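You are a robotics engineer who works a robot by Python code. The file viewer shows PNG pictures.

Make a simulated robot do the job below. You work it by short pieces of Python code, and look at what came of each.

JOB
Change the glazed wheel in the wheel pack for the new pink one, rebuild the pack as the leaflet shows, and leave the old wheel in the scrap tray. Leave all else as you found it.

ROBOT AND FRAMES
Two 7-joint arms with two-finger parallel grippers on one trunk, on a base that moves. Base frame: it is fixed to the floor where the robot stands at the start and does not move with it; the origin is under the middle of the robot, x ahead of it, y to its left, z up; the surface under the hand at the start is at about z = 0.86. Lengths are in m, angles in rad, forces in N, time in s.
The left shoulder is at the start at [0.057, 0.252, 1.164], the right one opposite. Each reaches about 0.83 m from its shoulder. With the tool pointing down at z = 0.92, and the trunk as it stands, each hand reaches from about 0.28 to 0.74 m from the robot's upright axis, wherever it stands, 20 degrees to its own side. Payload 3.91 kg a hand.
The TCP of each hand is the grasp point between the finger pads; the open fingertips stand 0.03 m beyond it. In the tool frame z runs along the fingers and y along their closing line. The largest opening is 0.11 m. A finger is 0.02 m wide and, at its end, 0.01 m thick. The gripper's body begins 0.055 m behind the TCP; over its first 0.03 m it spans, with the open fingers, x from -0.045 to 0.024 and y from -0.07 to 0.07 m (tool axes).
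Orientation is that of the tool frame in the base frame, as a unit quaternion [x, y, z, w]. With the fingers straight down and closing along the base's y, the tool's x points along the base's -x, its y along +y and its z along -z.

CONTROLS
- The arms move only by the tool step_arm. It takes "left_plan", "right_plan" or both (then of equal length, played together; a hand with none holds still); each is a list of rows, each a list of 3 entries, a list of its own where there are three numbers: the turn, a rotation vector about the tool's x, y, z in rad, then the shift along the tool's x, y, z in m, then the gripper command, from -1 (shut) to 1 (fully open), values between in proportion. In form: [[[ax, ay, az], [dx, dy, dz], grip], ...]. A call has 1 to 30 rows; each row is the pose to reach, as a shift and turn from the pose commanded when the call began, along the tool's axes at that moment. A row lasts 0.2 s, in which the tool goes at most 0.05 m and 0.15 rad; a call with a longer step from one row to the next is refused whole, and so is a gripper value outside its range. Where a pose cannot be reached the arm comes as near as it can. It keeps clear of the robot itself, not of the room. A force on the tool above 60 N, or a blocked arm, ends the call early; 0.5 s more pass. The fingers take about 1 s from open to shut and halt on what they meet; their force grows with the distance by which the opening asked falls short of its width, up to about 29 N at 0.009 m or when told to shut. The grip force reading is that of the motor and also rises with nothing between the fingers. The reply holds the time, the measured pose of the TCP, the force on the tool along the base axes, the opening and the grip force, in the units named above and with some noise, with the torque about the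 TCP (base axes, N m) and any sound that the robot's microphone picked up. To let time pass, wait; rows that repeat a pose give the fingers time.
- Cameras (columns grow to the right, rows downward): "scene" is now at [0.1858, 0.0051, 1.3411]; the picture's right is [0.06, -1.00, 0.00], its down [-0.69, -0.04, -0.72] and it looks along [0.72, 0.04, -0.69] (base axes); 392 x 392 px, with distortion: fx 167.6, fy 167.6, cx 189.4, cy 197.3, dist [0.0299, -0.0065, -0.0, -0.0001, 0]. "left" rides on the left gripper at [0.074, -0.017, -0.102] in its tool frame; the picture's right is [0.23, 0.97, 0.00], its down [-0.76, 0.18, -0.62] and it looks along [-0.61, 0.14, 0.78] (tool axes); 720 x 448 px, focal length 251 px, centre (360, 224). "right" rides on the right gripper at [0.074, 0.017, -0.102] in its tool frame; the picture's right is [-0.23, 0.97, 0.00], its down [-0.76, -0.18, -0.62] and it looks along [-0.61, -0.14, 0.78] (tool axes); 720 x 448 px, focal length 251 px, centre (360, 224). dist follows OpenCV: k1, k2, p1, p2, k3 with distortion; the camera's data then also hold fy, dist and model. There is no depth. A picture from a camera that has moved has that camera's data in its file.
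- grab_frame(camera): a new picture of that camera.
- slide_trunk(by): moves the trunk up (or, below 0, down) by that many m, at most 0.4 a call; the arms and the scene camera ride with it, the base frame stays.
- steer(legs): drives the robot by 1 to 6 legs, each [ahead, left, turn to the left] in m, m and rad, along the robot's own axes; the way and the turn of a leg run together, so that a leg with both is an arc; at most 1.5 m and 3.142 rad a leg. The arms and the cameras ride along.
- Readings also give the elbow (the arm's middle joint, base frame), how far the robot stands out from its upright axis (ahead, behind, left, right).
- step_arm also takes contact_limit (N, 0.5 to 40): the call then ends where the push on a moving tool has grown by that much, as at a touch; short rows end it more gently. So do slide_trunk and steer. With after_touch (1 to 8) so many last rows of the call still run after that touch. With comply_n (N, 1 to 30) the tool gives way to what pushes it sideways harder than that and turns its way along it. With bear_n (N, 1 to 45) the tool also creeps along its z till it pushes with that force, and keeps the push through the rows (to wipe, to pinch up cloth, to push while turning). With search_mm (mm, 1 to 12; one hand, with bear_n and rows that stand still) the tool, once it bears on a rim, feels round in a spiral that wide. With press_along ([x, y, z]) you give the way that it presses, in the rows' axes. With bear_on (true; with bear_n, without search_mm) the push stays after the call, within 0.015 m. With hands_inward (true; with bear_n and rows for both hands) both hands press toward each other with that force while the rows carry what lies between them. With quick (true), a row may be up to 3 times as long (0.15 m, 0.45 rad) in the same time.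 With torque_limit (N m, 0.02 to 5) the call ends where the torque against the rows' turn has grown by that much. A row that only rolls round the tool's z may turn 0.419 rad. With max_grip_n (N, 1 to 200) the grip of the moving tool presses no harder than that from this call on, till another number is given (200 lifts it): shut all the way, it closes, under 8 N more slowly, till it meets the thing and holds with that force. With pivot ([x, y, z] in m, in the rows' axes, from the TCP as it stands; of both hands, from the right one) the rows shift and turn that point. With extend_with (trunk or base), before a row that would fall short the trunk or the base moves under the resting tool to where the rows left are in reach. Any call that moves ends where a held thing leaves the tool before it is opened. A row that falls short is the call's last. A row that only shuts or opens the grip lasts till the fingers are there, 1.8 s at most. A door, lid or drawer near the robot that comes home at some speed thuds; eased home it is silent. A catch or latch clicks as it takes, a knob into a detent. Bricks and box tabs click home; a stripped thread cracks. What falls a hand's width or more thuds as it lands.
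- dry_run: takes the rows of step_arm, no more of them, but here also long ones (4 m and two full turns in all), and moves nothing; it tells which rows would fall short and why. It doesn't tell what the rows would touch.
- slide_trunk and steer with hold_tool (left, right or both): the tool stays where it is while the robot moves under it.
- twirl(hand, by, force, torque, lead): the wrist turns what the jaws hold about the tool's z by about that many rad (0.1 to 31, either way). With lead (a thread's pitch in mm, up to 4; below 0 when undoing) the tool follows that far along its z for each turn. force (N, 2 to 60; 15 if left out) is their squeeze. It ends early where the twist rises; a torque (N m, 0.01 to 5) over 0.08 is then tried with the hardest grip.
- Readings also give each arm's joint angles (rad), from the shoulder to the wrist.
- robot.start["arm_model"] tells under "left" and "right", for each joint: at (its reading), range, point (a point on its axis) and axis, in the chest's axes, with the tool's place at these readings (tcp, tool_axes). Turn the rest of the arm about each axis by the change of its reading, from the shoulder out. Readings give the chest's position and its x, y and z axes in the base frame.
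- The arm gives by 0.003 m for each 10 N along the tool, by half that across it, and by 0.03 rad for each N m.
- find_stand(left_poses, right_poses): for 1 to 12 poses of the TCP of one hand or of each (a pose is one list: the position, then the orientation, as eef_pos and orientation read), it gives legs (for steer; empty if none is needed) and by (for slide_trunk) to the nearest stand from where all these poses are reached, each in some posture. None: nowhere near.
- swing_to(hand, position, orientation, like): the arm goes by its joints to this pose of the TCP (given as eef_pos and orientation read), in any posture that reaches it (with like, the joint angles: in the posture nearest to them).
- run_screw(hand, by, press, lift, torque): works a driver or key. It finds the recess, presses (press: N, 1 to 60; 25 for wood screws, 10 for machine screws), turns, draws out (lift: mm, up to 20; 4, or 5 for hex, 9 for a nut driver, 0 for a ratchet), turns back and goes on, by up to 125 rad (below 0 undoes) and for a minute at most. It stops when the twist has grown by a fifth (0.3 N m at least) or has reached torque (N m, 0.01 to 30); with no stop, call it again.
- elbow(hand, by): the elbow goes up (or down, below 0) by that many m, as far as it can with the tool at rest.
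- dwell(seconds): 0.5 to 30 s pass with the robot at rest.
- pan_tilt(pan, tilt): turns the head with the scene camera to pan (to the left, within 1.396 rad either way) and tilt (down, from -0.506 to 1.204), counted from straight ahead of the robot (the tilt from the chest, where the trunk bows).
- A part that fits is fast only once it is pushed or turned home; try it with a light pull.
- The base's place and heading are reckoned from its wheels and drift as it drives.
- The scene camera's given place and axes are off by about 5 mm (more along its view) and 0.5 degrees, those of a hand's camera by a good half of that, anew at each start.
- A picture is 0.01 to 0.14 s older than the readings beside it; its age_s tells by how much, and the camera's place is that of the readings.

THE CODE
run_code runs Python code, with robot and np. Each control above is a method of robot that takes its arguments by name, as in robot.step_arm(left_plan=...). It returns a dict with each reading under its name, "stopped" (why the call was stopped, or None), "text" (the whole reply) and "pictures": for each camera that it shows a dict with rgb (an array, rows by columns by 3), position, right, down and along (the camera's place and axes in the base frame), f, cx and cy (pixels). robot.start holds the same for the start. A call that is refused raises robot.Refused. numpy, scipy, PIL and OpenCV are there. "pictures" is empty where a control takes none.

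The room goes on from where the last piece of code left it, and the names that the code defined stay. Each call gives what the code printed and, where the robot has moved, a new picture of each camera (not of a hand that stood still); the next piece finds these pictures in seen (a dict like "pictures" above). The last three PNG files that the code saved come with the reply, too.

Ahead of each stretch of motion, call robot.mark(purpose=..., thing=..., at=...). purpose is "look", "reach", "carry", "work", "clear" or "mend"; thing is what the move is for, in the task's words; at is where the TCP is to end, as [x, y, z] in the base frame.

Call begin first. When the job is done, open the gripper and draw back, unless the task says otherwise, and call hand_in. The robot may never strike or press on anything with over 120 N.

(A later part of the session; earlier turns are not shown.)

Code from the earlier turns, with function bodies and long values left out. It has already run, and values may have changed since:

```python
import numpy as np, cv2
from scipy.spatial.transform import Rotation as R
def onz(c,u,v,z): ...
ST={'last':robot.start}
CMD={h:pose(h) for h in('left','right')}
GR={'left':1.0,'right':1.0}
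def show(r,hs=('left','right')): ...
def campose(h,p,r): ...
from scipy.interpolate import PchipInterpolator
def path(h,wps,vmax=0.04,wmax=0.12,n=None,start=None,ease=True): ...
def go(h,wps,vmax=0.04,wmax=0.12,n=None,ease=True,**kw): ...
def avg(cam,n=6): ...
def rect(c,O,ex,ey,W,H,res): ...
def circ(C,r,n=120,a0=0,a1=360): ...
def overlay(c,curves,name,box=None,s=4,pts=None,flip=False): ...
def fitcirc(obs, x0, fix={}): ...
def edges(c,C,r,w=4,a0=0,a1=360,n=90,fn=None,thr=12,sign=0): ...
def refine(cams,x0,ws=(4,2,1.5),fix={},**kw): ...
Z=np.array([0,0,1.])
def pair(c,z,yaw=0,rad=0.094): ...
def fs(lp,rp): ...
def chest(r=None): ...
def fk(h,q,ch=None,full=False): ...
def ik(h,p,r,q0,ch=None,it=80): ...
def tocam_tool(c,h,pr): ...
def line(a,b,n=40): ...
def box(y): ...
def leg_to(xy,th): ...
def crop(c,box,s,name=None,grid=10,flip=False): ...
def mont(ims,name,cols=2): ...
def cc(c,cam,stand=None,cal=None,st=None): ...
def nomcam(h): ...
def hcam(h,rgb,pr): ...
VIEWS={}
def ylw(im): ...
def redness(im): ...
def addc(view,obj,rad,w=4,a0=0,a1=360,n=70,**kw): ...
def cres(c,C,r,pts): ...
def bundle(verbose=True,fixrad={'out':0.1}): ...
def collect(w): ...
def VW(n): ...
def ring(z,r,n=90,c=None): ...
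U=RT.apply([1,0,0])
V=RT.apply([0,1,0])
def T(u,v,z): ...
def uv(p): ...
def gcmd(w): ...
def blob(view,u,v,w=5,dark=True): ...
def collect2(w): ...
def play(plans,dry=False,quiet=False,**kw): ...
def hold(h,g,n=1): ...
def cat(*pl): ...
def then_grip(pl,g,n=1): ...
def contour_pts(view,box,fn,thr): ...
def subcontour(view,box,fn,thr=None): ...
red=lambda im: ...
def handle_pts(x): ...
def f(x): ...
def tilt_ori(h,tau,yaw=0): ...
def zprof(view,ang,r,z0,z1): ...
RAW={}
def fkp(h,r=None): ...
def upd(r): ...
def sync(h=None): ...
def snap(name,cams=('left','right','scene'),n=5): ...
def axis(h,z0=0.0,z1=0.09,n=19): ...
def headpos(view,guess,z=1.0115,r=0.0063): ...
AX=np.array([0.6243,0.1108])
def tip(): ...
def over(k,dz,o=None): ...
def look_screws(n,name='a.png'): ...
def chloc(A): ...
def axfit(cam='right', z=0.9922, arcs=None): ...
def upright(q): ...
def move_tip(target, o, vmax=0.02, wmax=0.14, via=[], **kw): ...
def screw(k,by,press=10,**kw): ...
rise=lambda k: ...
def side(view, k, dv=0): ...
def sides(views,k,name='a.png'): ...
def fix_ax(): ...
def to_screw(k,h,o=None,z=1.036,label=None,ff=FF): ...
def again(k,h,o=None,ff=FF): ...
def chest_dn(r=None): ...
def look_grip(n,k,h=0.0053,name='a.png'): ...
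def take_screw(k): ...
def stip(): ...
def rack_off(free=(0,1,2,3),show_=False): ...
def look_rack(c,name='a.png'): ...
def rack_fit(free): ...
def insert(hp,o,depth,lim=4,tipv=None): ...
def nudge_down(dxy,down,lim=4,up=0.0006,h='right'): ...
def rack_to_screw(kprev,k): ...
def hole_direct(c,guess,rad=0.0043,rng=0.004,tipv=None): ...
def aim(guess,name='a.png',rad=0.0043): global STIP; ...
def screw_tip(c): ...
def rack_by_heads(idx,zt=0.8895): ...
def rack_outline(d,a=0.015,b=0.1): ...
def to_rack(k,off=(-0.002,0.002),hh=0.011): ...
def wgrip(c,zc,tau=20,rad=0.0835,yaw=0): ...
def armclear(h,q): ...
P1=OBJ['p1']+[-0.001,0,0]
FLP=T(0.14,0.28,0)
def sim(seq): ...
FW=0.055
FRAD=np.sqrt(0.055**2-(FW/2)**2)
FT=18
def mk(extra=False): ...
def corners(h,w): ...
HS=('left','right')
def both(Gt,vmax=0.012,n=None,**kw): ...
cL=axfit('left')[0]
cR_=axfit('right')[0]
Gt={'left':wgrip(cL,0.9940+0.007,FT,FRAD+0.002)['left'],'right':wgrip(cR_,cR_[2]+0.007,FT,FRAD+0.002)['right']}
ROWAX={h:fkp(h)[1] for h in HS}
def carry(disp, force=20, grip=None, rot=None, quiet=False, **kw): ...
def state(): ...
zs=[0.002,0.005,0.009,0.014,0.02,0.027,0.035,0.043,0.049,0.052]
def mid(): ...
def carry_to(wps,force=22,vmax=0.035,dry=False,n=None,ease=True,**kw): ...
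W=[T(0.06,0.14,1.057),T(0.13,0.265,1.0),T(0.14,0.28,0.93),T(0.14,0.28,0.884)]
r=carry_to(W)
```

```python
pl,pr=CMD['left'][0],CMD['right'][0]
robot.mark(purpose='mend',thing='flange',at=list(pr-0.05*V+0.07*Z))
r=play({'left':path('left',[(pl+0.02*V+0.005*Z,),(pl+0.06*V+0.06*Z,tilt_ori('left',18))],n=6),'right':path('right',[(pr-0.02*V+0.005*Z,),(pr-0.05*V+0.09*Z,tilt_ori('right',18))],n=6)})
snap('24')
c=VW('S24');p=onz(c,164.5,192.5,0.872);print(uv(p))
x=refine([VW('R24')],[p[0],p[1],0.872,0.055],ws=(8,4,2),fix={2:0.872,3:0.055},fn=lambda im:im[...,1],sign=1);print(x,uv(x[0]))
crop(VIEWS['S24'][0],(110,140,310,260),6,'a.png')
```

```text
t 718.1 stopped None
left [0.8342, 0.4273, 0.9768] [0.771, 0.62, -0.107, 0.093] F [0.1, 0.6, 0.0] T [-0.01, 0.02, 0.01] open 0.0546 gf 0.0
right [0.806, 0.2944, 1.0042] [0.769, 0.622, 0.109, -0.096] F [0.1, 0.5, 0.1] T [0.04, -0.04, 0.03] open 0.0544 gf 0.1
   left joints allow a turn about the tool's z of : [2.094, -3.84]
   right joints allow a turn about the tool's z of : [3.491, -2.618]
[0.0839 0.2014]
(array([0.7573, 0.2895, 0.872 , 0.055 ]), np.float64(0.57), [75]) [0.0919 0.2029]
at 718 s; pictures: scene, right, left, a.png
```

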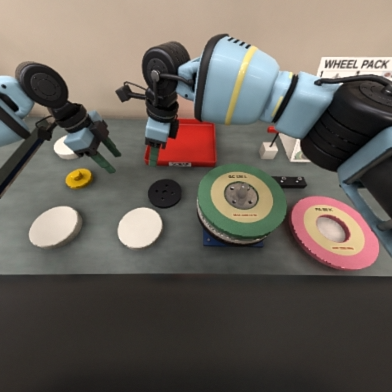

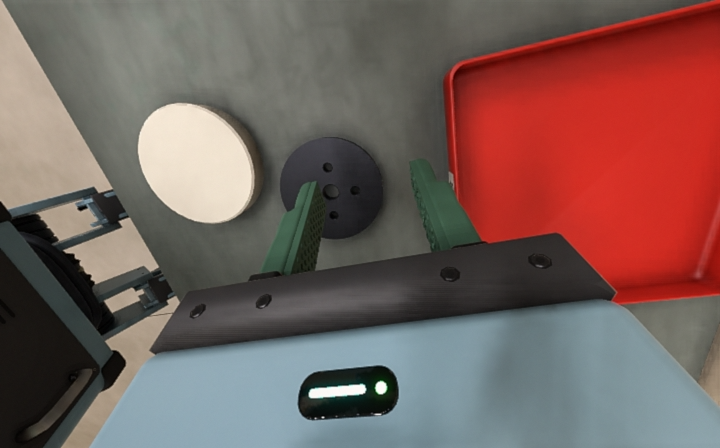

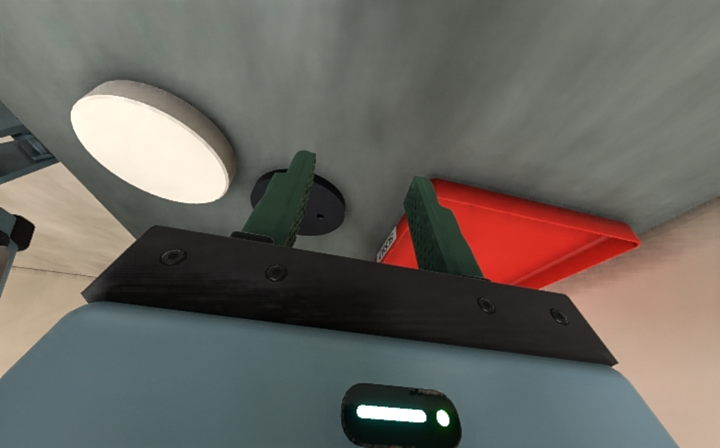

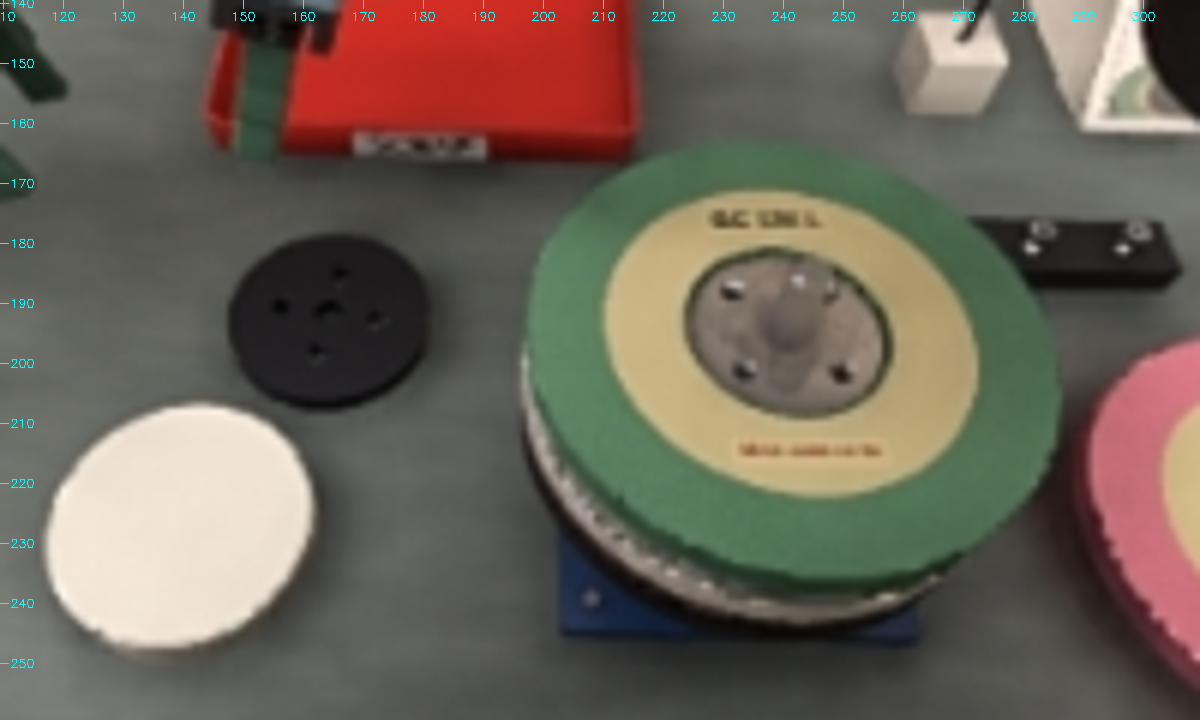

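```python
VIEWS['tmp']=VIEWS['R24'];c=VW('R24')
fc=onz(c,331,191.5,0.872);print(uv(fc))
for q in[(327.5,167),(355,190),(333.5,215)]:
    p=onz(c,*q,0.872);dd=uv(p)-uv(fc);print(dd,np.degrees(np.arctan2(dd[1],dd[0])))
print('puck',refine([c],[*P1[:2],0.8795,0.06],fix={3:0.0602},fn=lambda im:im[...,1],sign=-1),P1)
FC=np.array([*fc[:2],0]);FLP=T(0.138,0.29,0);dv=uv(FLP)-uv(FC);psi=np.degrees(np.arctan2(dv[1],dv[0]))-90;print(psi,np.linalg.norm(dv))
a0=wgrip(FC,0.8655,-8,FRAD+0.008,psi)['right'];a1=wgrip(FLP,0.8655,-8,FRAD,psi)['right']
W=[(a0[0]+[0,0,0.07]+0.01*U+0.01*V,a0[1]),(a0[0]+[0,0,0.015],),a0]
go('right',W+[a1],dry=True)
q=np.array(ST['last']['right_joint angles'])
for g in(a0,a1):
    q,er,el=ik('right',*g,q);print(q.round(2),er,armclear('right',q))
for x in(-0.045,):
    for z in(-0.055,-0.085,-0.12): print(np.r_[uv(a0[0]+a0[1].apply([x,0,z])),(a0[0]+a0[1].apply([x,0,z]))[2]],np.linalg.norm(uv(a0[0]+a0[1].apply([x,0,z]))))
```

```text
[0.0919 0.203 ]
[0.0031 0.0251] 82.95928341299533
[ 0.0249 -0.0034] -7.7754340791600765
[-0.0041 -0.0257] -99.06418990812512
puck (array([0.6437, 0.3683, 0.8798, 0.0602]), np.float64(0.13), [90]) [0.6441 0.3697 0.8793]
-27.91844799057214 0.09845917935875759
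right hand would fall short: row 12 (row 12: the arm would meet the robot's body; short by 0.008 m and 0.0 rad; the last pose is in reach with the trunk moved by -0.05 m; with extend_with the robot looks for a place from which the rows are in reach)
[ 1.96  0.06 -1.76  1.45 -1.54  1.51  0.33] 2.4753555896443903e-05 (np.float64(0.026), array([ 0.6 , -0.01,  1.14]), array([0.73, 0.26, 1.08]))
[ 1.91 -0.33 -1.74  0.77 -1.51  1.55  0.04] 8.128524100374839e-05 (np.float64(0.035), array([0.59, 0.12, 1.13]), array([0.8 , 0.34, 1.08]))
[0.0459 0.1162 0.9573] 0.12493698411599345
[0.0478 0.1199 0.987 ] 0.12907691505455188
[0.0501 0.1242 1.0217] 0.13392404563781665
at 718 s; pictures: scene
```

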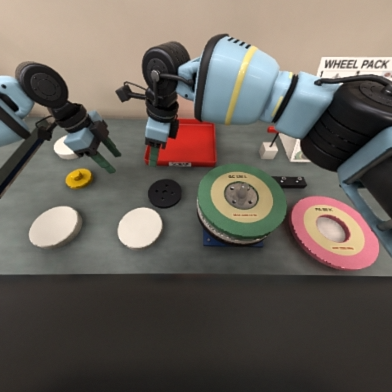

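```python
FLP=T(0.135,0.285,0);dv=uv(FLP)-uv(FC);psi=np.degrees(np.arctan2(dv[1],dv[0]))-90
a0=wgrip(FC,0.8655,-6,FRAD+0.008,psi)['right'];a1=wgrip(FLP,0.8675,10,FRAD,psi)['right']
W=[(a0[0]+[0,0,0.07]+0.01*U+0.01*V,a0[1]),(a0[0]+[0,0,0.015],),a0]
LW=(T(0.09,0.42,1.01),tilt_ori('left',22))
pr_=path('right',W+[a1]);pl_=path('left',[LW],n=7)
play({'right':pr_,'left':pl_},dry=True)
```

```text
every row is in reach
at 718 s; pictures: scene
```

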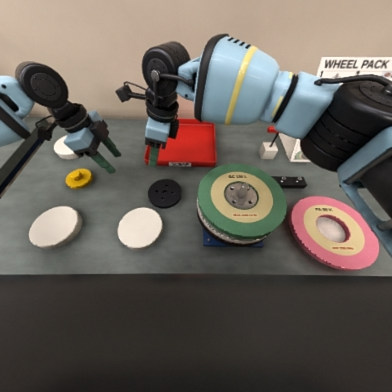

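```python
robot.mark(purpose='mend',thing='flange',at=list(a1[0]))
r=play({'right':path('right',W[:2],vmax=0.03),'left':path('left',[LW],n=7)})
r=go('right',[a0],n=3,ease=False,contact_limit=5)
print([np.r_[uv(x),x[2]].round(4) for x in corners('right',FW)],armclear('right',r['right_joint angles']))
if r['stopped'] is None:
    r=go('right',[a1],vmax=0.012,wmax=0.04,contact_limit=18)
    print([np.r_[uv(x),x[2]].round(4) for x in corners('right',FW)],armclear('right',r['right_joint angles']))
```

```text
t 720.5 stopped None
right [0.7179, 0.2432, 0.9118] [0.904, 0.424, -0.046, 0.023] F [1.0, 0.2, 0.6] T [0.01, 0.03, 0.01] open 0.0544 gf 0.1
left [0.8016, 0.5021, 1.0101] [0.766, 0.615, -0.146, 0.12] F [0.0, -0.6, 0.1] T [-0.04, 0.04, 0.02] open 0.0546 gf 0.1
   left joints allow a turn about the tool's z of : [2.094, -3.84]
   right joints allow a turn about the tool's z of : [2.618, -3.316]
t 721.5 stopped None
right [0.7168, 0.2408, 0.8976] [0.906, 0.42, -0.047, 0.022] F [0.1, 0.9, 1.1] T [0.0, -0.01, -0.01] open 0.0544 gf 0.0
   right joints allow a turn about the tool's z of : [2.618, -3.316]
[array([0.0421, 0.166 , 0.866 ]), array([0.0907, 0.1403, 0.8661])] (np.float64(0.024), array([ 0.6 , -0.02,  1.14]), array([0.73, 0.26, 1.09]))
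t 725.7 stopped None
right [0.7752, 0.312, 0.897] [0.903, 0.423, 0.075, -0.036] F [-1.6, -1.9, 1.3] T [-0.06, 0.05, 0.02] open 0.0546 gf 0.4
   right joints allow a turn about the tool's z of : [2.793, -3.142]
[array([0.0876, 0.2539, 0.8671]), array([0.1363, 0.2284, 0.867 ])] (np.float64(0.018), array([0.6 , 0.02, 1.13]), array([0.76, 0.29, 1.08]))
at 726 s; pictures: scene, right, left
```

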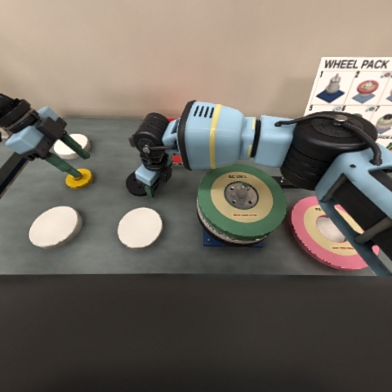

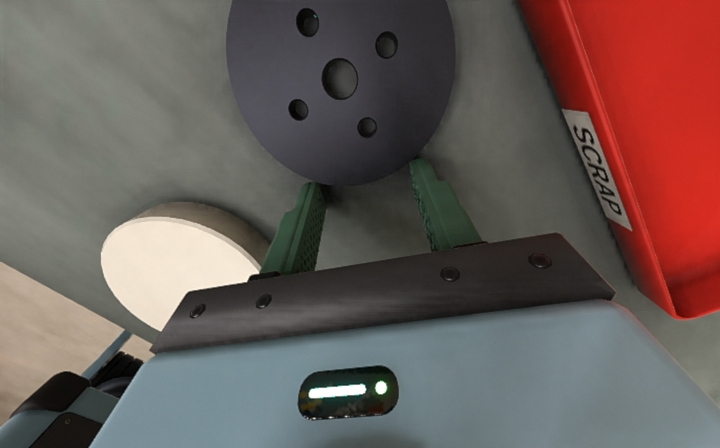

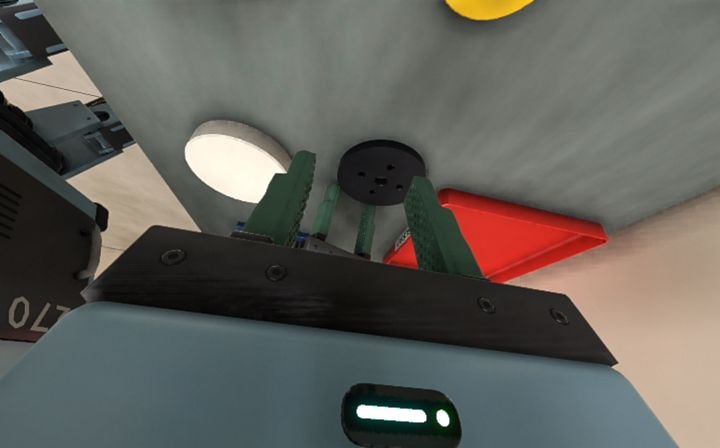

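```python
snap('25',('right',));c=VW('R25')
fl=[onz(c,*q,0.872) for q in[(339.5,78.5),(307.5,22.5),(386.5,44.5),(367,127.5),(298.5,109.5)]];print([uv(p) for p in fl],[np.degrees(np.arctan2(*(uv(p)-uv(fl[0]))[::-1])).round(1) for p in fl[1:]])
def tbox(pr,x0,x1,y0,y1,z0,z1):
    p,q=pr;E=[]
    for a in(x0,x1):
        for b in(y0,y1): E.append(line([a,b,z0],[a,b,z1],14))
        for z in(z0,z1): E.append(line([a,y0,z],[a,y1,z],24))
    for b in(y0,y1):
        for z in(z0,z1): E.append(line([x0,b,z],[x1,b,z],14))
    return p+q.apply(np.vstack(E))
def hb(pr,s): return [tbox(pr,-0.024,0.024,-0.07,0.07,-0.055,-0.115),tbox(pr,-0.048,-0.024,-0.0,0.06,-0.075,-0.125),tbox(pr,0.07,0.105,s*0.017-0.02,s*0.017+0.02,-0.095,-0.13)]
l22=RAW['L22'][1];l8=RAW['L8'][1]
overlay(VW('S22'),hb(fkp('left',l22),-1)+hb(fkp('right',l22),1),'a.png',(130,90,380,220),6)
overlay(VW('S8'),hb(fkp('left',l8),-1),'b.png',(50,90,200,220),8)
overlay(VW('S24'),hb(fkp('left',RAW['L24'][1]),-1)+hb(fkp('right',RAW['L24'][1]),1),'c.png',(20,60,200,180),7)
```

```text
[array([0.1343, 0.2827]), array([0.1382, 0.3073]), array([0.1592, 0.2785]), array([0.1301, 0.2574]), array([0.1094, 0.2864])] [np.float64(81.0), np.float64(-9.6), np.float64(-99.4), np.float64(171.5)]
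at 726 s; pictures: a.png, b.png, c.png
```

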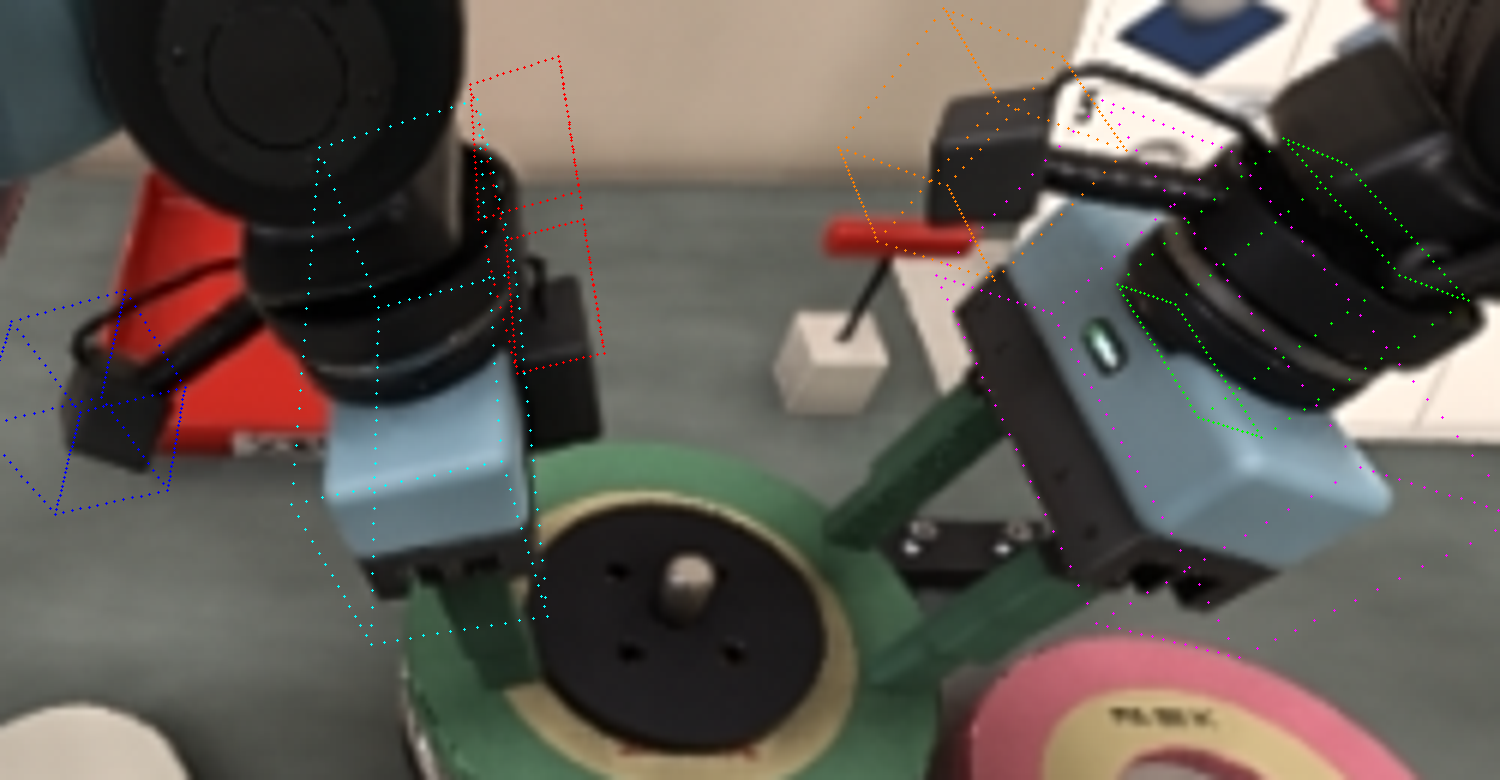

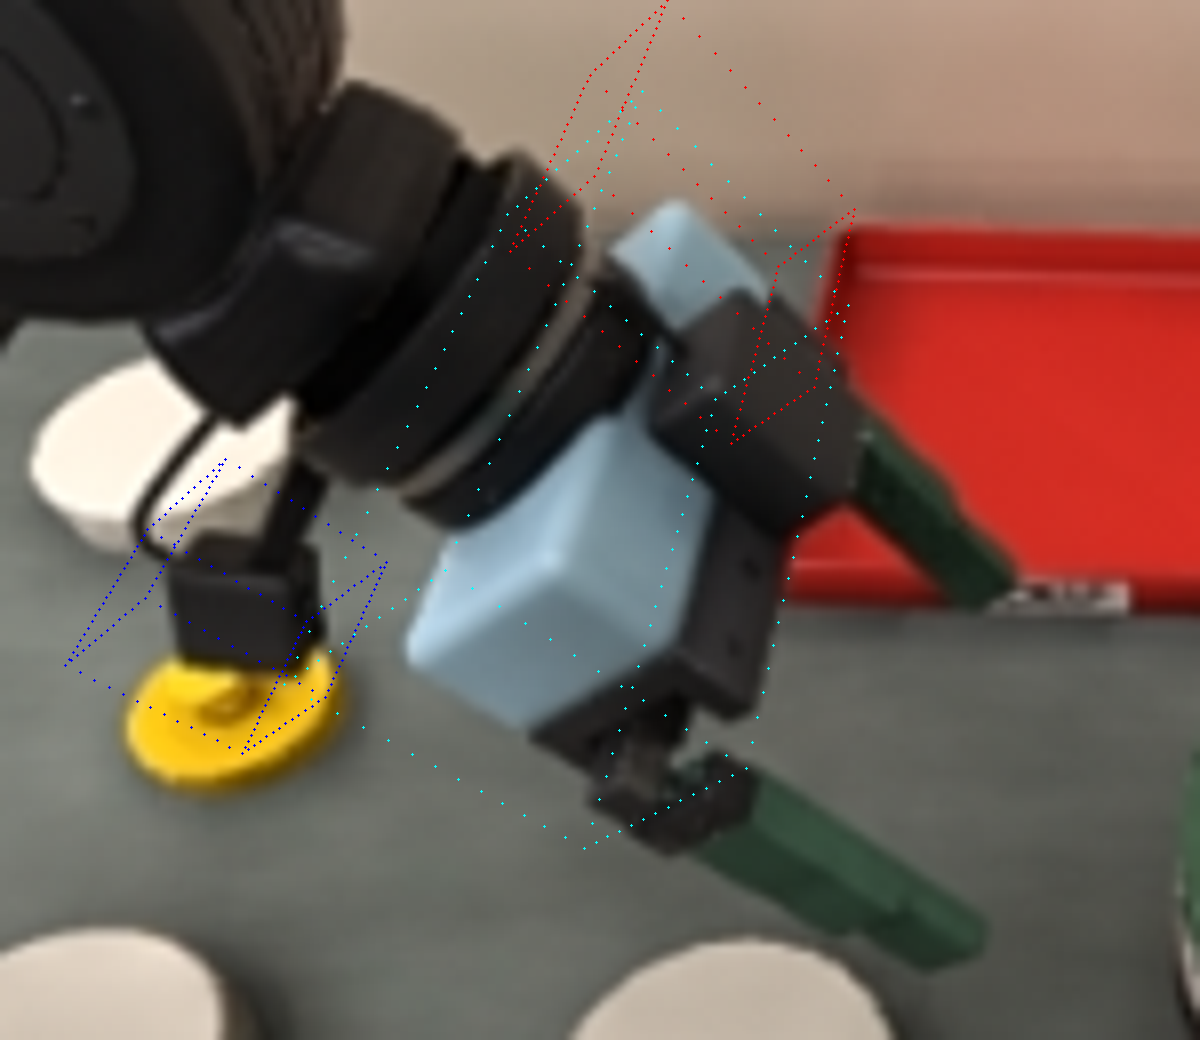

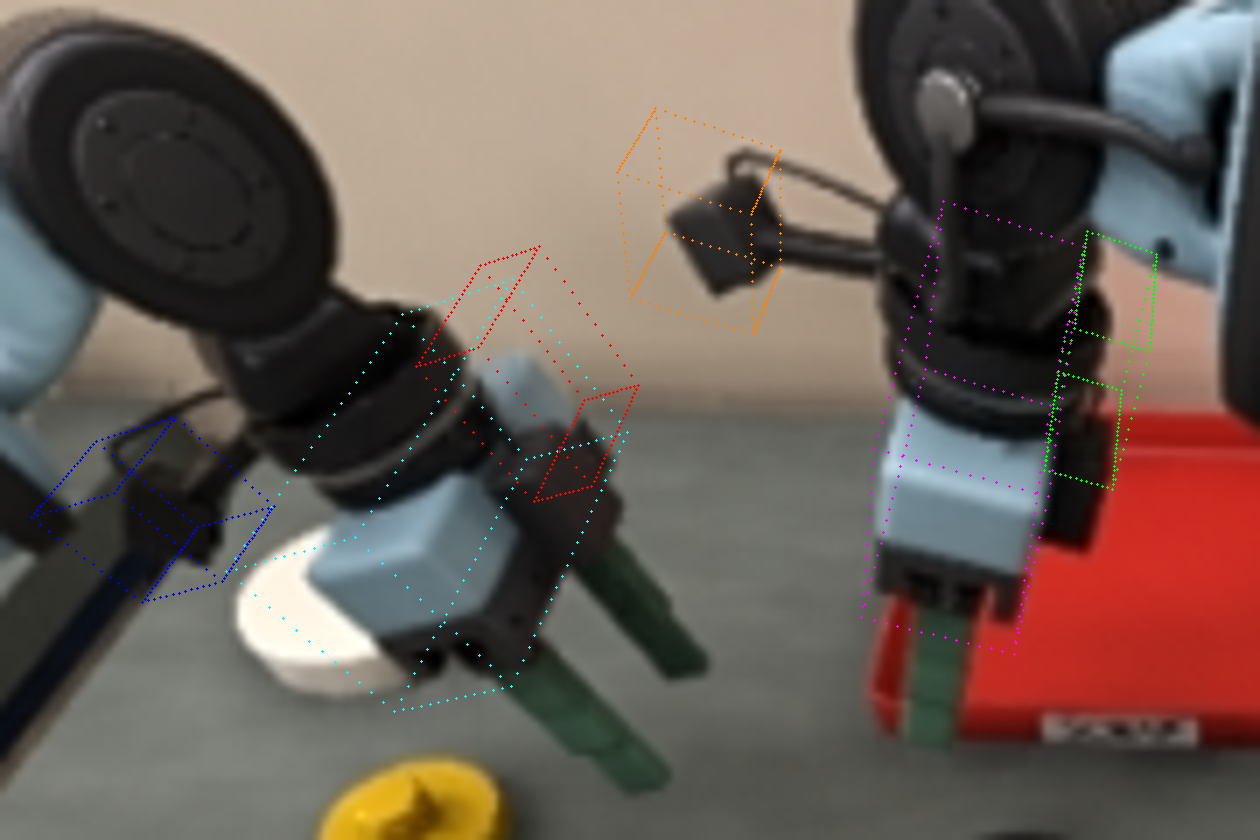

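```python
WT=24;WPSI=-25;UNDER=0.0065
WRAD=np.sqrt(0.1**2-0.055**2)-UNDER*np.tan(np.radians(WT))
def wheel_grip(c,zbot,out=0.0,up=0.0,psi=None,tau=None): return wgrip(c,zbot-UNDER+up,tau or WT,WRAD+out,WPSI if psi is None else psi)
G=wheel_grip(AX,0.977,0.016,0.03)
pr=CMD['right'][0];qr=CMD['right'][1]
def mk(extra=[]):
    Wr=[(pr-0.004*V+0.03*Z,qr),(pr-0.01*V+0.12*Z,qr),(T(0.05,0.12,1.095),None,0.7),(T(-0.04,-0.08,1.095),G['right'][1],1),G['right']]+[g['right'] for g in extra]
    Wl=[(T(0.09,0.42,1.03),),(T(0.085,0.38,1.06),),(T(0.07,0.26,1.07),None,0.7),(G['left'][0]+0.03*Z+0.02*V,G['left'][1],1),G['left']]
    a=path('right',Wr[:5]);b=path('left',Wl,n=len(a[0]))
    for g in extra:
        for h,pl in(('right',a),('left',b)): pl[0].append(g[h]);pl[1].append(1)
    return {'right':a,'left':b}
m=mk();print(len(m['right'][0]),[round(np.linalg.norm(a[0]-b[0]),2) for a,b in zip(m['right'][0],m['left'][0])])
play(mk([wheel_grip(AX,0.977),wheel_grip(AX,1.045),wheel_grip(T(-0.036,0.257,0),1.045),wheel_grip(P1,0.95),wheel_grip(P1,0.8795),wheel_grip(P1,0.8795,0.015)]),dry=True)
sim([('g',wheel_grip(AX,0.977)),('p1',wheel_grip(P1,0.8795))])
g=wheel_grip(P1,0.8795,0.012)['right']
for x,y,z in[(-.045,.02,-.055),(-.045,-.02,-.055),(-.045,.02,-.095),(-.024,.056,-.055),(-.024,.056,-.09),(-.012,.07,-.055),(-.024,.056,-.11),(-.04,0,-.12)]:
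    p=g[0]+g[1].apply([x,y,z]);print(np.linalg.norm(uv(p)).round(3),p[2].round(3),end=' | ')
```

```text
16 [np.float64(0.22), np.float64(0.22), np.float64(0.19), np.float64(0.16), np.float64(0.14), np.float64(0.15), np.float64(0.16), np.float64(0.17), np.float64(0.18), np.float64(0.2), np.float64(0.22), np.float64(0.23), np.float64(0.24), np.float64(0.24), np.float64(0.24), np.float64(0.24)]
every row is in reach
g left [ 1.86  0.32 -1.38  1.7   1.72 -1.4  -0.67] 0.0 (np.float64(0.124), array([0.7 , 0.56, 1.12]), array([0.73, 0.25, 1.17]))
g right [ 2.06  1.27 -1.61  2.49 -1.59  1.15  0.11] 0.0018 (np.float64(0.123), array([ 0.33, -0.28,  1.17]), array([ 0.52, -0.03,  1.17]))
p1 left [ 1.62  1.05 -1.4   1.99  1.72 -1.32 -1.15] 0.0 (np.float64(0.263), array([0.6 , 0.78, 1.1 ]), array([0.75, 0.51, 1.07]))
p1 right [ 1.82  0.29 -1.75  2.24 -2.17  1.24  0.93] 0.0 (np.float64(0.014), array([ 0.57, -0.08,  1.1 ]), array([0.54, 0.23, 1.07]))
0.128 0.928 | 0.166 0.928 | 0.124 0.965 | 0.104 0.937 | 0.097 0.969 | 0.1 0.942 | 0.093 0.987 | 0.142 0.99 |
at 726 s; pictures: scene
```

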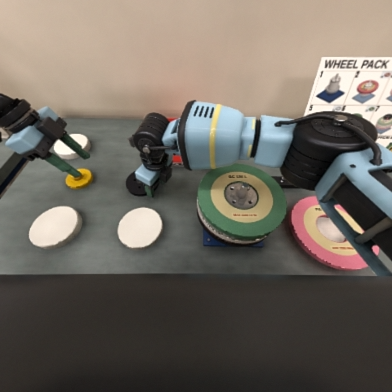

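```python
BODY=np.array([(x,y,z) for x,y0 in[(-.045,.021)] for y in(-y0,0,y0) for z in np.linspace(-.055,-.095,5)]+[(x,y,z) for x in(-.024,.024) for y in np.linspace(-.057,.057,7) for z in np.linspace(-.055,-.095,5)]+[(x,y,z) for x in(-.012,.012) for y in(-.072,.072) for z in np.linspace(-.03,-.07,5)]+[(0.042*np.cos(a),0.042*np.sin(a),z) for a in np.linspace(0,6.28,12) for z in(-.105,-.13,-.15)])
def bodyclear(g,h,ztop,rad=0.1,zbot=0.921):
    s=1 if h=='right' else -1
    cam=np.array([(0.085+a,s*0.019+b,-0.11+c_) for a in(-.018,.018) for b in(-.018,.018) for c_ in(-.018,.018)])
    P_=g[0]+g[1].apply(np.vstack([BODY,cam]));rr=np.linalg.norm(P_[:,:2]-AX,axis=1)-rad;dz=np.maximum(P_[:,2]-ztop,zbot-P_[:,2])
    return np.where((rr>0)|(dz>0),np.hypot(np.maximum(rr,0),np.maximum(dz,0)),np.maximum(rr,dz)).min().round(4)
for tau,und in[(20,0.008),(24,0.0065)]:
  for psi in(0,-10,-20,-30):
    row=[]
    for off in[(0,0),(0,0.015),(-0.012,0.016),(0,0.022)]:
        c_=P1+off[0]*U+off[1]*V
        row.append(bodyclear(wgrip(c_,0.8795-und,tau,0.0835-0.0029+0.010,psi)['right'],'right',0.965))
    q,er,el=ik('right',*wgrip(AX,0.977-und,tau,0.0806,psi)['right'],[2.1,1.1,-1.6,2.2,-1.4,1.2,-0.3])
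    print(tau,psi,row,q.round(2))
```

```text
20 0 [np.float64(-0.0163), np.float64(-0.0048), np.float64(-0.0042), np.float64(-0.0013)] [ 2.07  1.15 -1.62  2.23 -1.37  1.26 -0.5 ]
20 -10 [np.float64(-0.0093), np.float64(0.0011), np.float64(0.0064), np.float64(0.0069)] [ 2.09  1.2  -1.63  2.34 -1.44  1.23 -0.25]
20 -20 [np.float64(-0.004), np.float64(0.0079), np.float64(0.0134), np.float64(0.0143)] [ 2.11  1.22 -1.65  2.44 -1.53  1.21  0.02]
20 -30 [np.float64(0.0058), np.float64(0.0195), np.float64(0.0255), np.float64(0.026)] [ 2.12  1.2  -1.66  2.49 -1.6   1.22  0.28]
24 0 [np.float64(-0.0184), np.float64(-0.0101), np.float64(-0.0093), np.float64(-0.0072)] [ 2.05  1.19 -1.61  2.23 -1.33  1.2  -0.56]
24 -10 [np.float64(-0.0133), np.float64(-0.0036), np.float64(-0.0004), np.float64(-0.0002)] [ 2.06  1.24 -1.62  2.34 -1.42  1.16 -0.31]
24 -20 [np.float64(-0.0083), np.float64(0.0025), np.float64(0.0086), np.float64(0.009)] [ 2.08  1.27 -1.64  2.45 -1.53  1.14 -0.03]
24 -30 [np.float64(0.0026), np.float64(0.016), np.float64(0.0225), np.float64(0.0224)] [ 2.1   1.25 -1.66  2.49 -1.61  1.15  0.22]
at 726 s; pictures: none, as the robot has not moved
```

```python
WT=20;WPSI=-18;UNDER=0.008;WRAD=np.sqrt(0.1**2-0.055**2)-UNDER*np.tan(np.radians(WT))
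REST=P1-0.012*U+0.02*V
G=wheel_grip(AX,0.977,0.014,0.028)
def mk(extra=[]):
    Wr=[(pr-0.004*V+0.03*Z,qr),(pr-0.012*V+0.12*Z,qr),(T(0.05,0.11,1.095),None,0.7),(T(-0.03,-0.09,1.095),G['right'][1],1),G['right']]
    Wl=[(T(0.09,0.42,1.02),),(T(0.085,0.41,1.04),),(T(0.065,0.30,1.06),None,0.7),(G['left'][0]+0.025*Z+0.025*V,G['left'][1],1),G['left']]
    a=path('right',Wr);b=path('left',Wl,n=len(a[0]))
    for g in extra:
        for h,pl in(('right',a),('left',b)): pl[0].append(g[h]);pl[1].append(1)
    return {'right':a,'left':b}
m=mk();print([round(float(np.linalg.norm(a[0]-b[0])),2) for a,b in zip(m['right'][0],m['left'][0])])
t=play(mk([wheel_grip(AX,0.977),wheel_grip(AX,1.045),wheel_grip(REST,1.045),wheel_grip(REST,0.95),wheel_grip(REST,0.8795),wheel_grip(REST,0.8795,0.012)]),dry=True)
if 'every row' in t['text']:
    robot.mark(purpose='reach',thing='green wheel',at=list(G['right'][0]))
    r=play(mk());snap('26')
    for h in HS: print(h,axfit(h),[np.r_[uv(x),x[2]].round(4) for x in corners(h,0.11)])
```

```text
[0.22, 0.22, 0.19, 0.17, 0.15, 0.15, 0.17, 0.18, 0.19, 0.21, 0.23, 0.24, 0.25, 0.24, 0.23, 0.23]
every row is in reach
t 729.4 stopped None
right [0.5669, 0.0129, 1.0186] [0.854, 0.491, 0.153, -0.086] F [-0.4, 0.2, -0.3] T [0.02, 0.0, 0.02] open 0.1091 gf 0.0
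left [0.681, 0.2112, 1.0244] [0.853, 0.49, -0.153, 0.088] F [-0.9, 0.7, -0.2] T [0.02, -0.01, -0.02] open 0.1079 gf 0.0
   left joints allow a turn about the tool's z of : [2.443, -4.189]
   right joints allow a turn about the tool's z of : [2.967, -2.793]
left (array([0.6228, 0.1101, 0.9936]), np.float64(0.09), [51]) [array([-0.0254,  0.108 ,  0.9998]), array([0.0791, 0.0737, 0.9997])]
right (array([0.624 , 0.112 , 0.9927]), np.float64(0.04), [40]) [array([-0.0814, -0.072 ,  0.9931]), array([ 0.0232, -0.1062,  0.9937])]
at 729 s; pictures: scene, right, left
```

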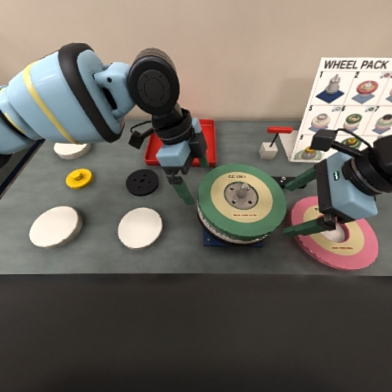

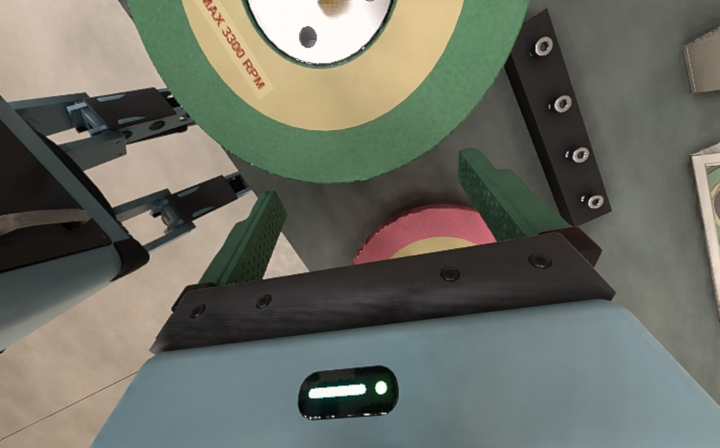

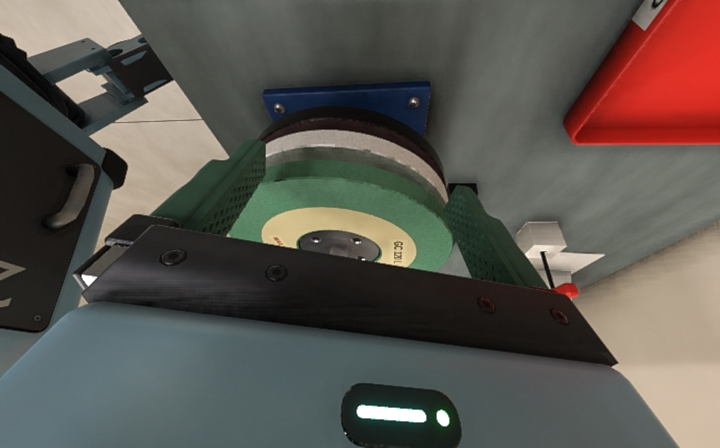

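```python
UNDER=0.006;WRAD=np.sqrt(0.1**2-0.0545**2)-UNDER*np.tan(np.radians(WT))
def state():
    r=ST['last'];F={h:np.array(r[h+'_force']) for h in HS};Ry=R.from_euler('z',ST.get('psi',0),degrees=True);a=Ry.apply(V);b=Ry.apply(U)
    cs={h:corners(h,r[h+'_opening']).mean(0) for h in HS};m=(cs['left']+cs['right'])/2;dd=cs['left']-cs['right']
    print('  mid',np.r_[uv(m),m[2]].round(4),'span',round(dd@a,4),'dz',round(dd[2],4),'db',round(dd@b,4),'F baz',{h:np.array([F[h]@b,F[h]@a,F[h][2]]).round(1).tolist() for h in HS},'open',r['left_opening'],r['right_opening'],'elbz',r['left_elbow'][2],r['right_elbow'][2])
    return m
ST['psi']=WPSI
cL=axfit('left')[0];cR_=axfit('right')[0]
Gt={'left':wheel_grip(cL,0.9932-0.016,0.005)['left'],'right':wheel_grip(cR_,0.9927-0.016,0.005)['right']}
Gv={'left':wheel_grip(cL,0.9932-0.016,0.011,0.008)['left'],'right':wheel_grip(cR_,0.9927-0.016,0.011,0.008)['right']}
r=play({h:path(h,[Gv[h],Gt[h]],n=6) for h in HS},quiet=True);state()
for h in HS: print(h,fkp(h)[0]-Gt[h][0],(fkp(h)[1]*Gt[h][1].inv()).as_rotvec())
```

```text
mid [-0.0007 -0.      0.9713] span 0.1724 dz 0.0003 db 0.0024 F baz {'left': [-0.6, 0.7, 0.1], 'right': [0.2, 0.4, -0.1]} open 0.1079 0.1091 elbz 1.1366 1.153
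left [ 0.0018 -0.0003  0.0004] [0.0051 0.0024 0.0002]
right [-0.0012 -0.0001  0.0005] [ 0.0002  0.0035 -0.0017]
at 731 s; pictures: scene, right, left
```

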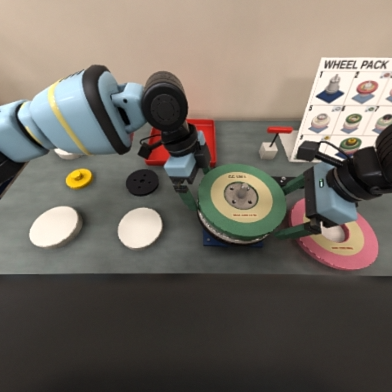

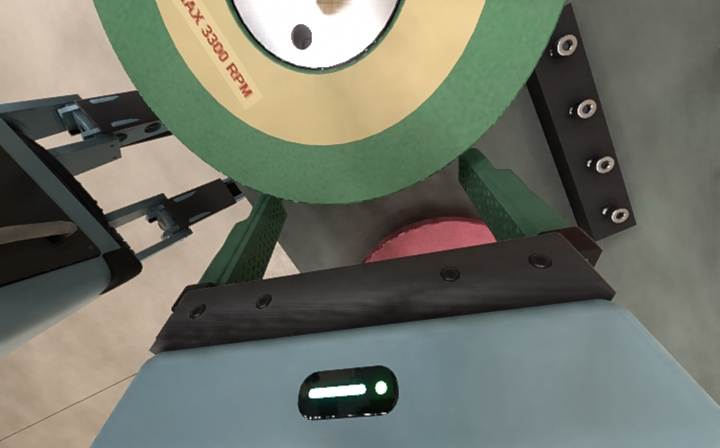

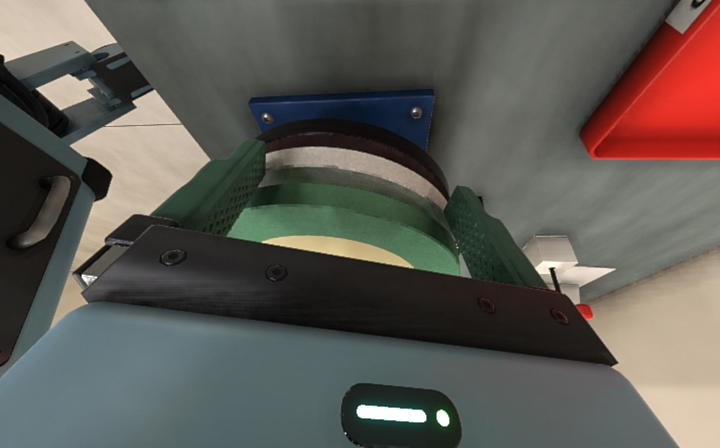

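```python
def carry(disp,force=30,off=None,quiet=False,**kw):
    N=len(disp);off=off or {h:np.zeros(3) for h in HS}
    pl={h+'_plan':[[[0.0,0.0,0.0],[float(x) for x in ROWAX[h].inv().apply(d+off[h]*min(1,(i+1)/min(N,kw.get('_n',2))))],float(GR[h])] for i,d in enumerate(disp)] for h in HS}
    kw.pop('_n',None)
    if force: kw.update(bear_n=force,hands_inward=True)
    r=upd(robot.step_arm(**pl,**kw));sync()
    if not quiet:
        print('t',r['t'],r['stopped'],r.get('heard'),[k for k in r if 'short' in k]);state()
    return r
def squeeze(Gt,force=30,n=6):
    a=R.from_euler('z',ST['psi'],degrees=True).apply(V)
    for h in HS: ROWAX[h]=fkp(h)[1]
    off={}
    for h,s in(('left',1),('right',-1)):
        e=Gt[h][0]-fkp(h)[0];off[h]=e-a*(e@a)-s*a*0.002
    return carry([np.zeros(3)]*n,force,off)
robot.mark(purpose='work',thing='green wheel',at=list(wheel_grip(AX,0.977)['right'][0]))
r=squeeze(Gt);snap('27')
```

```text
t 732.3 None None []
  mid [-0.0009  0.0011  0.9707] span 0.1588 dz 0.0008 db 0.0005 F baz {'left': [-2.6, 30.4, 1.2], 'right': [1.3, -29.9, 3.1]} open 0.1092 0.1103 elbz 1.1345 1.153
at 732 s; pictures: scene, right, left
```

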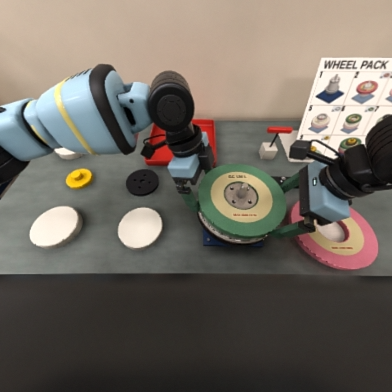

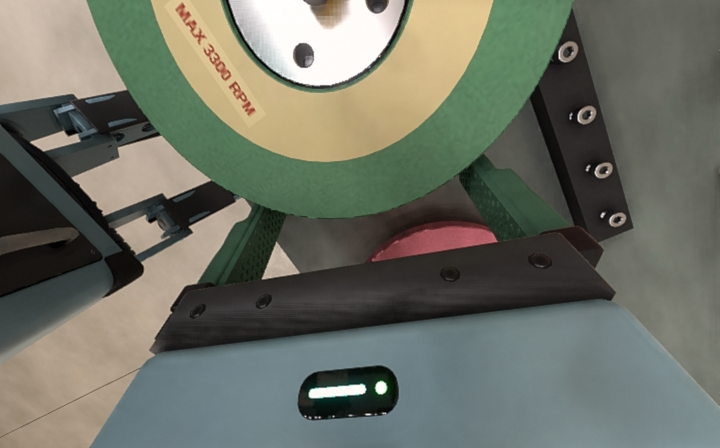

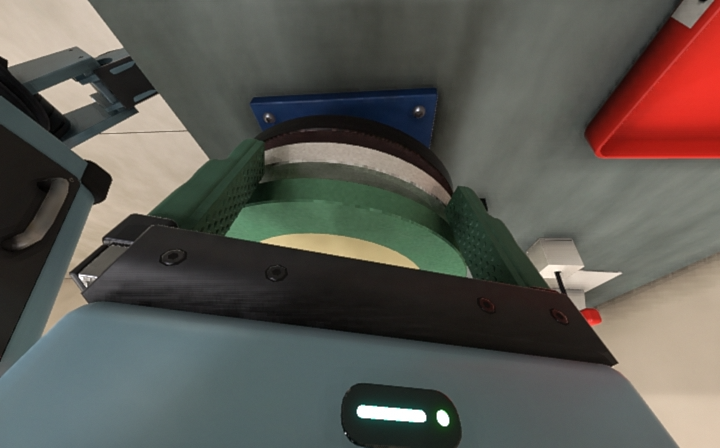

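```python
GPICK=mid();GPICKPOSE={h:fkp(h) for h in HS}
def inhand(z=None,guess=None,rad=0.07025,sign=-1,fn=lambda im:im[...,0],name=None):
    c=cc(hcam('right',avg('right',3)['rgb'],fkp('right')),'right');m=mid();g=guess if guess is not None else m+[0,0,0.0225]
    x,e,n=refine([c],[*g,rad],ws=(8,4,2),fix={3:rad},fn=fn,sign=sign,thr=25);print('  wheel rel mid',(x[:3]-m)*1000,e,n);return x[:3]
inhand()
robot.mark(purpose='carry',thing='green wheel',at=list(wheel_grip(REST,0.8795)['right'][0]))
zs=np.cumsum([0.002,0.003,0.004,0.005,0.005,0.006,0.007,0.008,0.009,0.009,0.009,0.006,0.004])
r=carry([z*Z for z in zs],30);inhand()
```

```text
wheel rel mid [ 0.0995  0.2268 22.1439] 0.04 [42]
t 735.3 None None []
  mid [-0.0004  0.0007  1.0446] span 0.1598 dz 0.0005 db 0.0001 F baz {'left': [-1.2, 29.3, -4.7], 'right': [1.5, -30.1, -5.6]} open 0.1093 0.1103 elbz 1.1735 1.1775
  wheel rel mid [-0.027  -0.1897 21.9847] 0.05 [42]
at 735 s; pictures: scene, right, left
```

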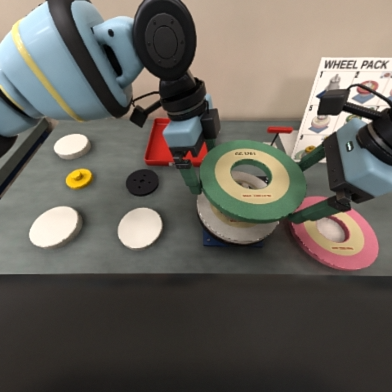

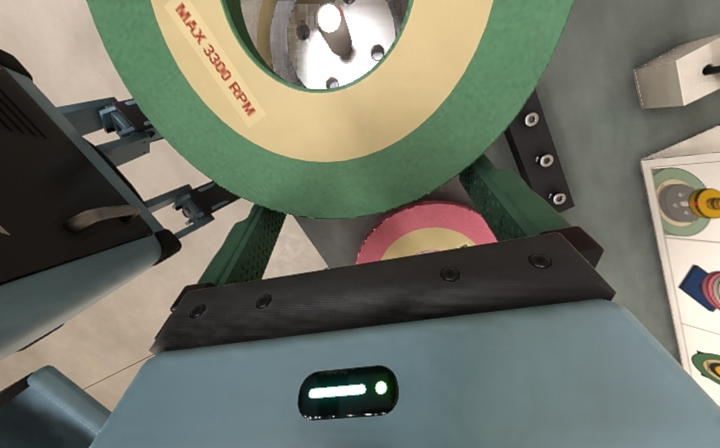

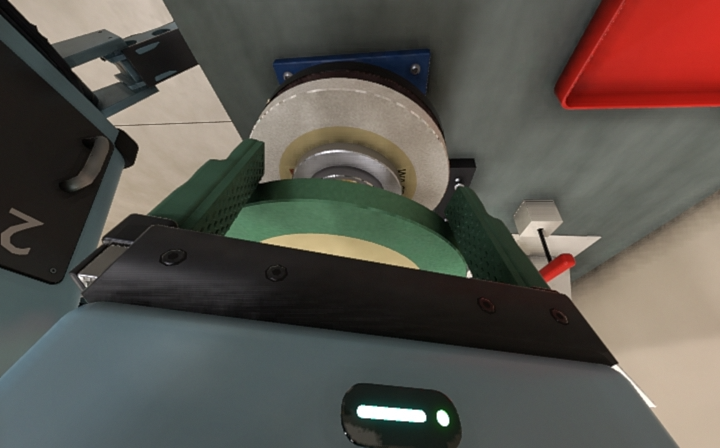

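```python
def smooth_disp(wps,step=0.011,maxn=30):
    m=mid();Ps=np.vstack([m]+list(wps));s=np.r_[0,np.cumsum(np.linalg.norm(np.diff(Ps,axis=0),axis=1))]
    f=PchipInterpolator(s,Ps) if len(Ps)>2 else (lambda x:np.array([np.interp(x,s,Ps[:,k]) for k in range(3)]).T)
    N=min(maxn,int(np.ceil(s[-1]/step))+3);w=np.ones(N);k=min(3,N//2)
    w[:k]=np.minimum(w[:k],[0.25,0.5,0.75][:k]);w[N-k:]=np.minimum(w[N-k:],[0.75,0.5,0.25][3-k:])
    return list(np.array(f(np.clip(np.cumsum(w)/w.sum()*s[-1],0,s[-1])))-m)
def dry_carry(disp): print(len(disp),robot.dry_run(**{h+'_plan':[[[0.0,0.0,0.0],[float(x) for x in ROWAX[h].inv().apply(d)],float(GR[h])] for d in disp] for h in HS})['text'])
ru,rv=uv(REST)
D=smooth_disp([T(ru*0.55,0.15,1.046),T(ru*0.95,rv-0.02,1.035),T(ru,rv,1.01)]);dry_carry(D)
r=carry(D,30);inhand()
```

```text
30 every row is in reach
t 741.8 None None []
  mid [-0.0493  0.2769  1.0105] span 0.1598 dz 0.0013 db 0.0005 F baz {'left': [-2.2, 30.3, -4.9], 'right': [1.8, -30.6, -4.9]} open 0.1091 0.1103 elbz 1.1378 1.1897
  wheel rel mid [-0.3439 -0.1403 21.7064] 0.04 [42]
at 742 s; pictures: scene, right, left
```

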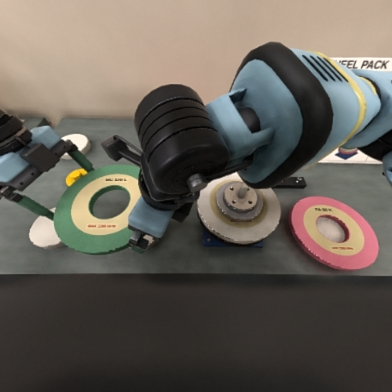

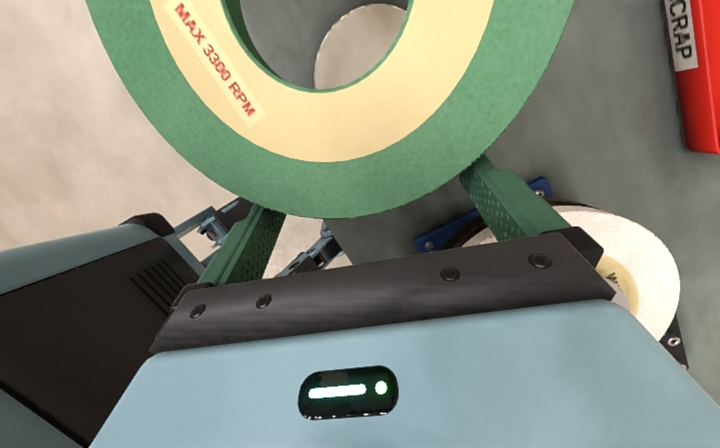

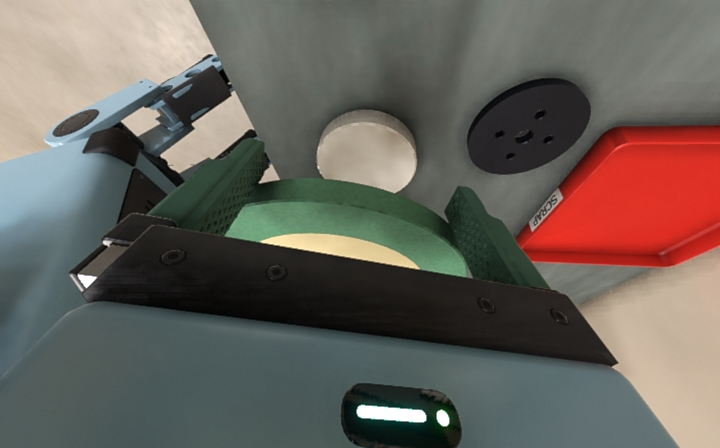

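```python
def pred_clear(disp):
    for h in HS:
        q=np.array(ST['last'][h+'_joint angles']);p,o=fkp(h)
        for d in disp[::3]+[disp[-1]]: q,er,el=ik(h,p+d,o,q)
        print(h,q.round(2),armclear(h,q))
D=smooth_disp([T(ru,rv,0.92)],0.012);pred_clear(D+[D[-1]-0.047*Z])
r=carry(D,30);print(armclear('right',r['right_joint angles']),bodyclear(fkp('right'),'right',0.965))
D=smooth_disp([T(ru,rv,0.8735)],0.008);pred_clear(D)
```

```text
left [ 1.52  1.13 -1.28  2.13  1.59 -1.37 -0.96] (np.float64(0.27), array([0.57, 0.8 , 1.09]), array([0.72, 0.53, 1.08]))
right [ 1.84  0.2  -1.72  2.12 -2.01  1.26  0.75] (np.float64(0.013), array([ 0.58, -0.05,  1.11]), array([0.56, 0.26, 1.08]))
t 744.4 None None []
  mid [-0.0478  0.2777  0.9194] span 0.1599 dz 0.0012 db -0.0002 F baz {'left': [-1.9, 30.5, -5.6], 'right': [2.6, -30.2, -5.2]} open 0.1091 0.1103 elbz 1.105 1.1323
(np.float64(0.043), array([ 0.59, -0.05,  1.13]), array([0.56, 0.26, 1.12])) 0.0408
left [ 1.5   1.13 -1.26  2.13  1.58 -1.38 -0.96] (np.float64(0.27), array([0.57, 0.8 , 1.09]), array([0.72, 0.53, 1.08]))
right [ 1.83  0.2  -1.71  2.12 -2.01  1.27  0.74] (np.float64(0.012), array([ 0.58, -0.05,  1.11]), array([0.56, 0.26, 1.08]))
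at 744 s; pictures: scene, right, left
```

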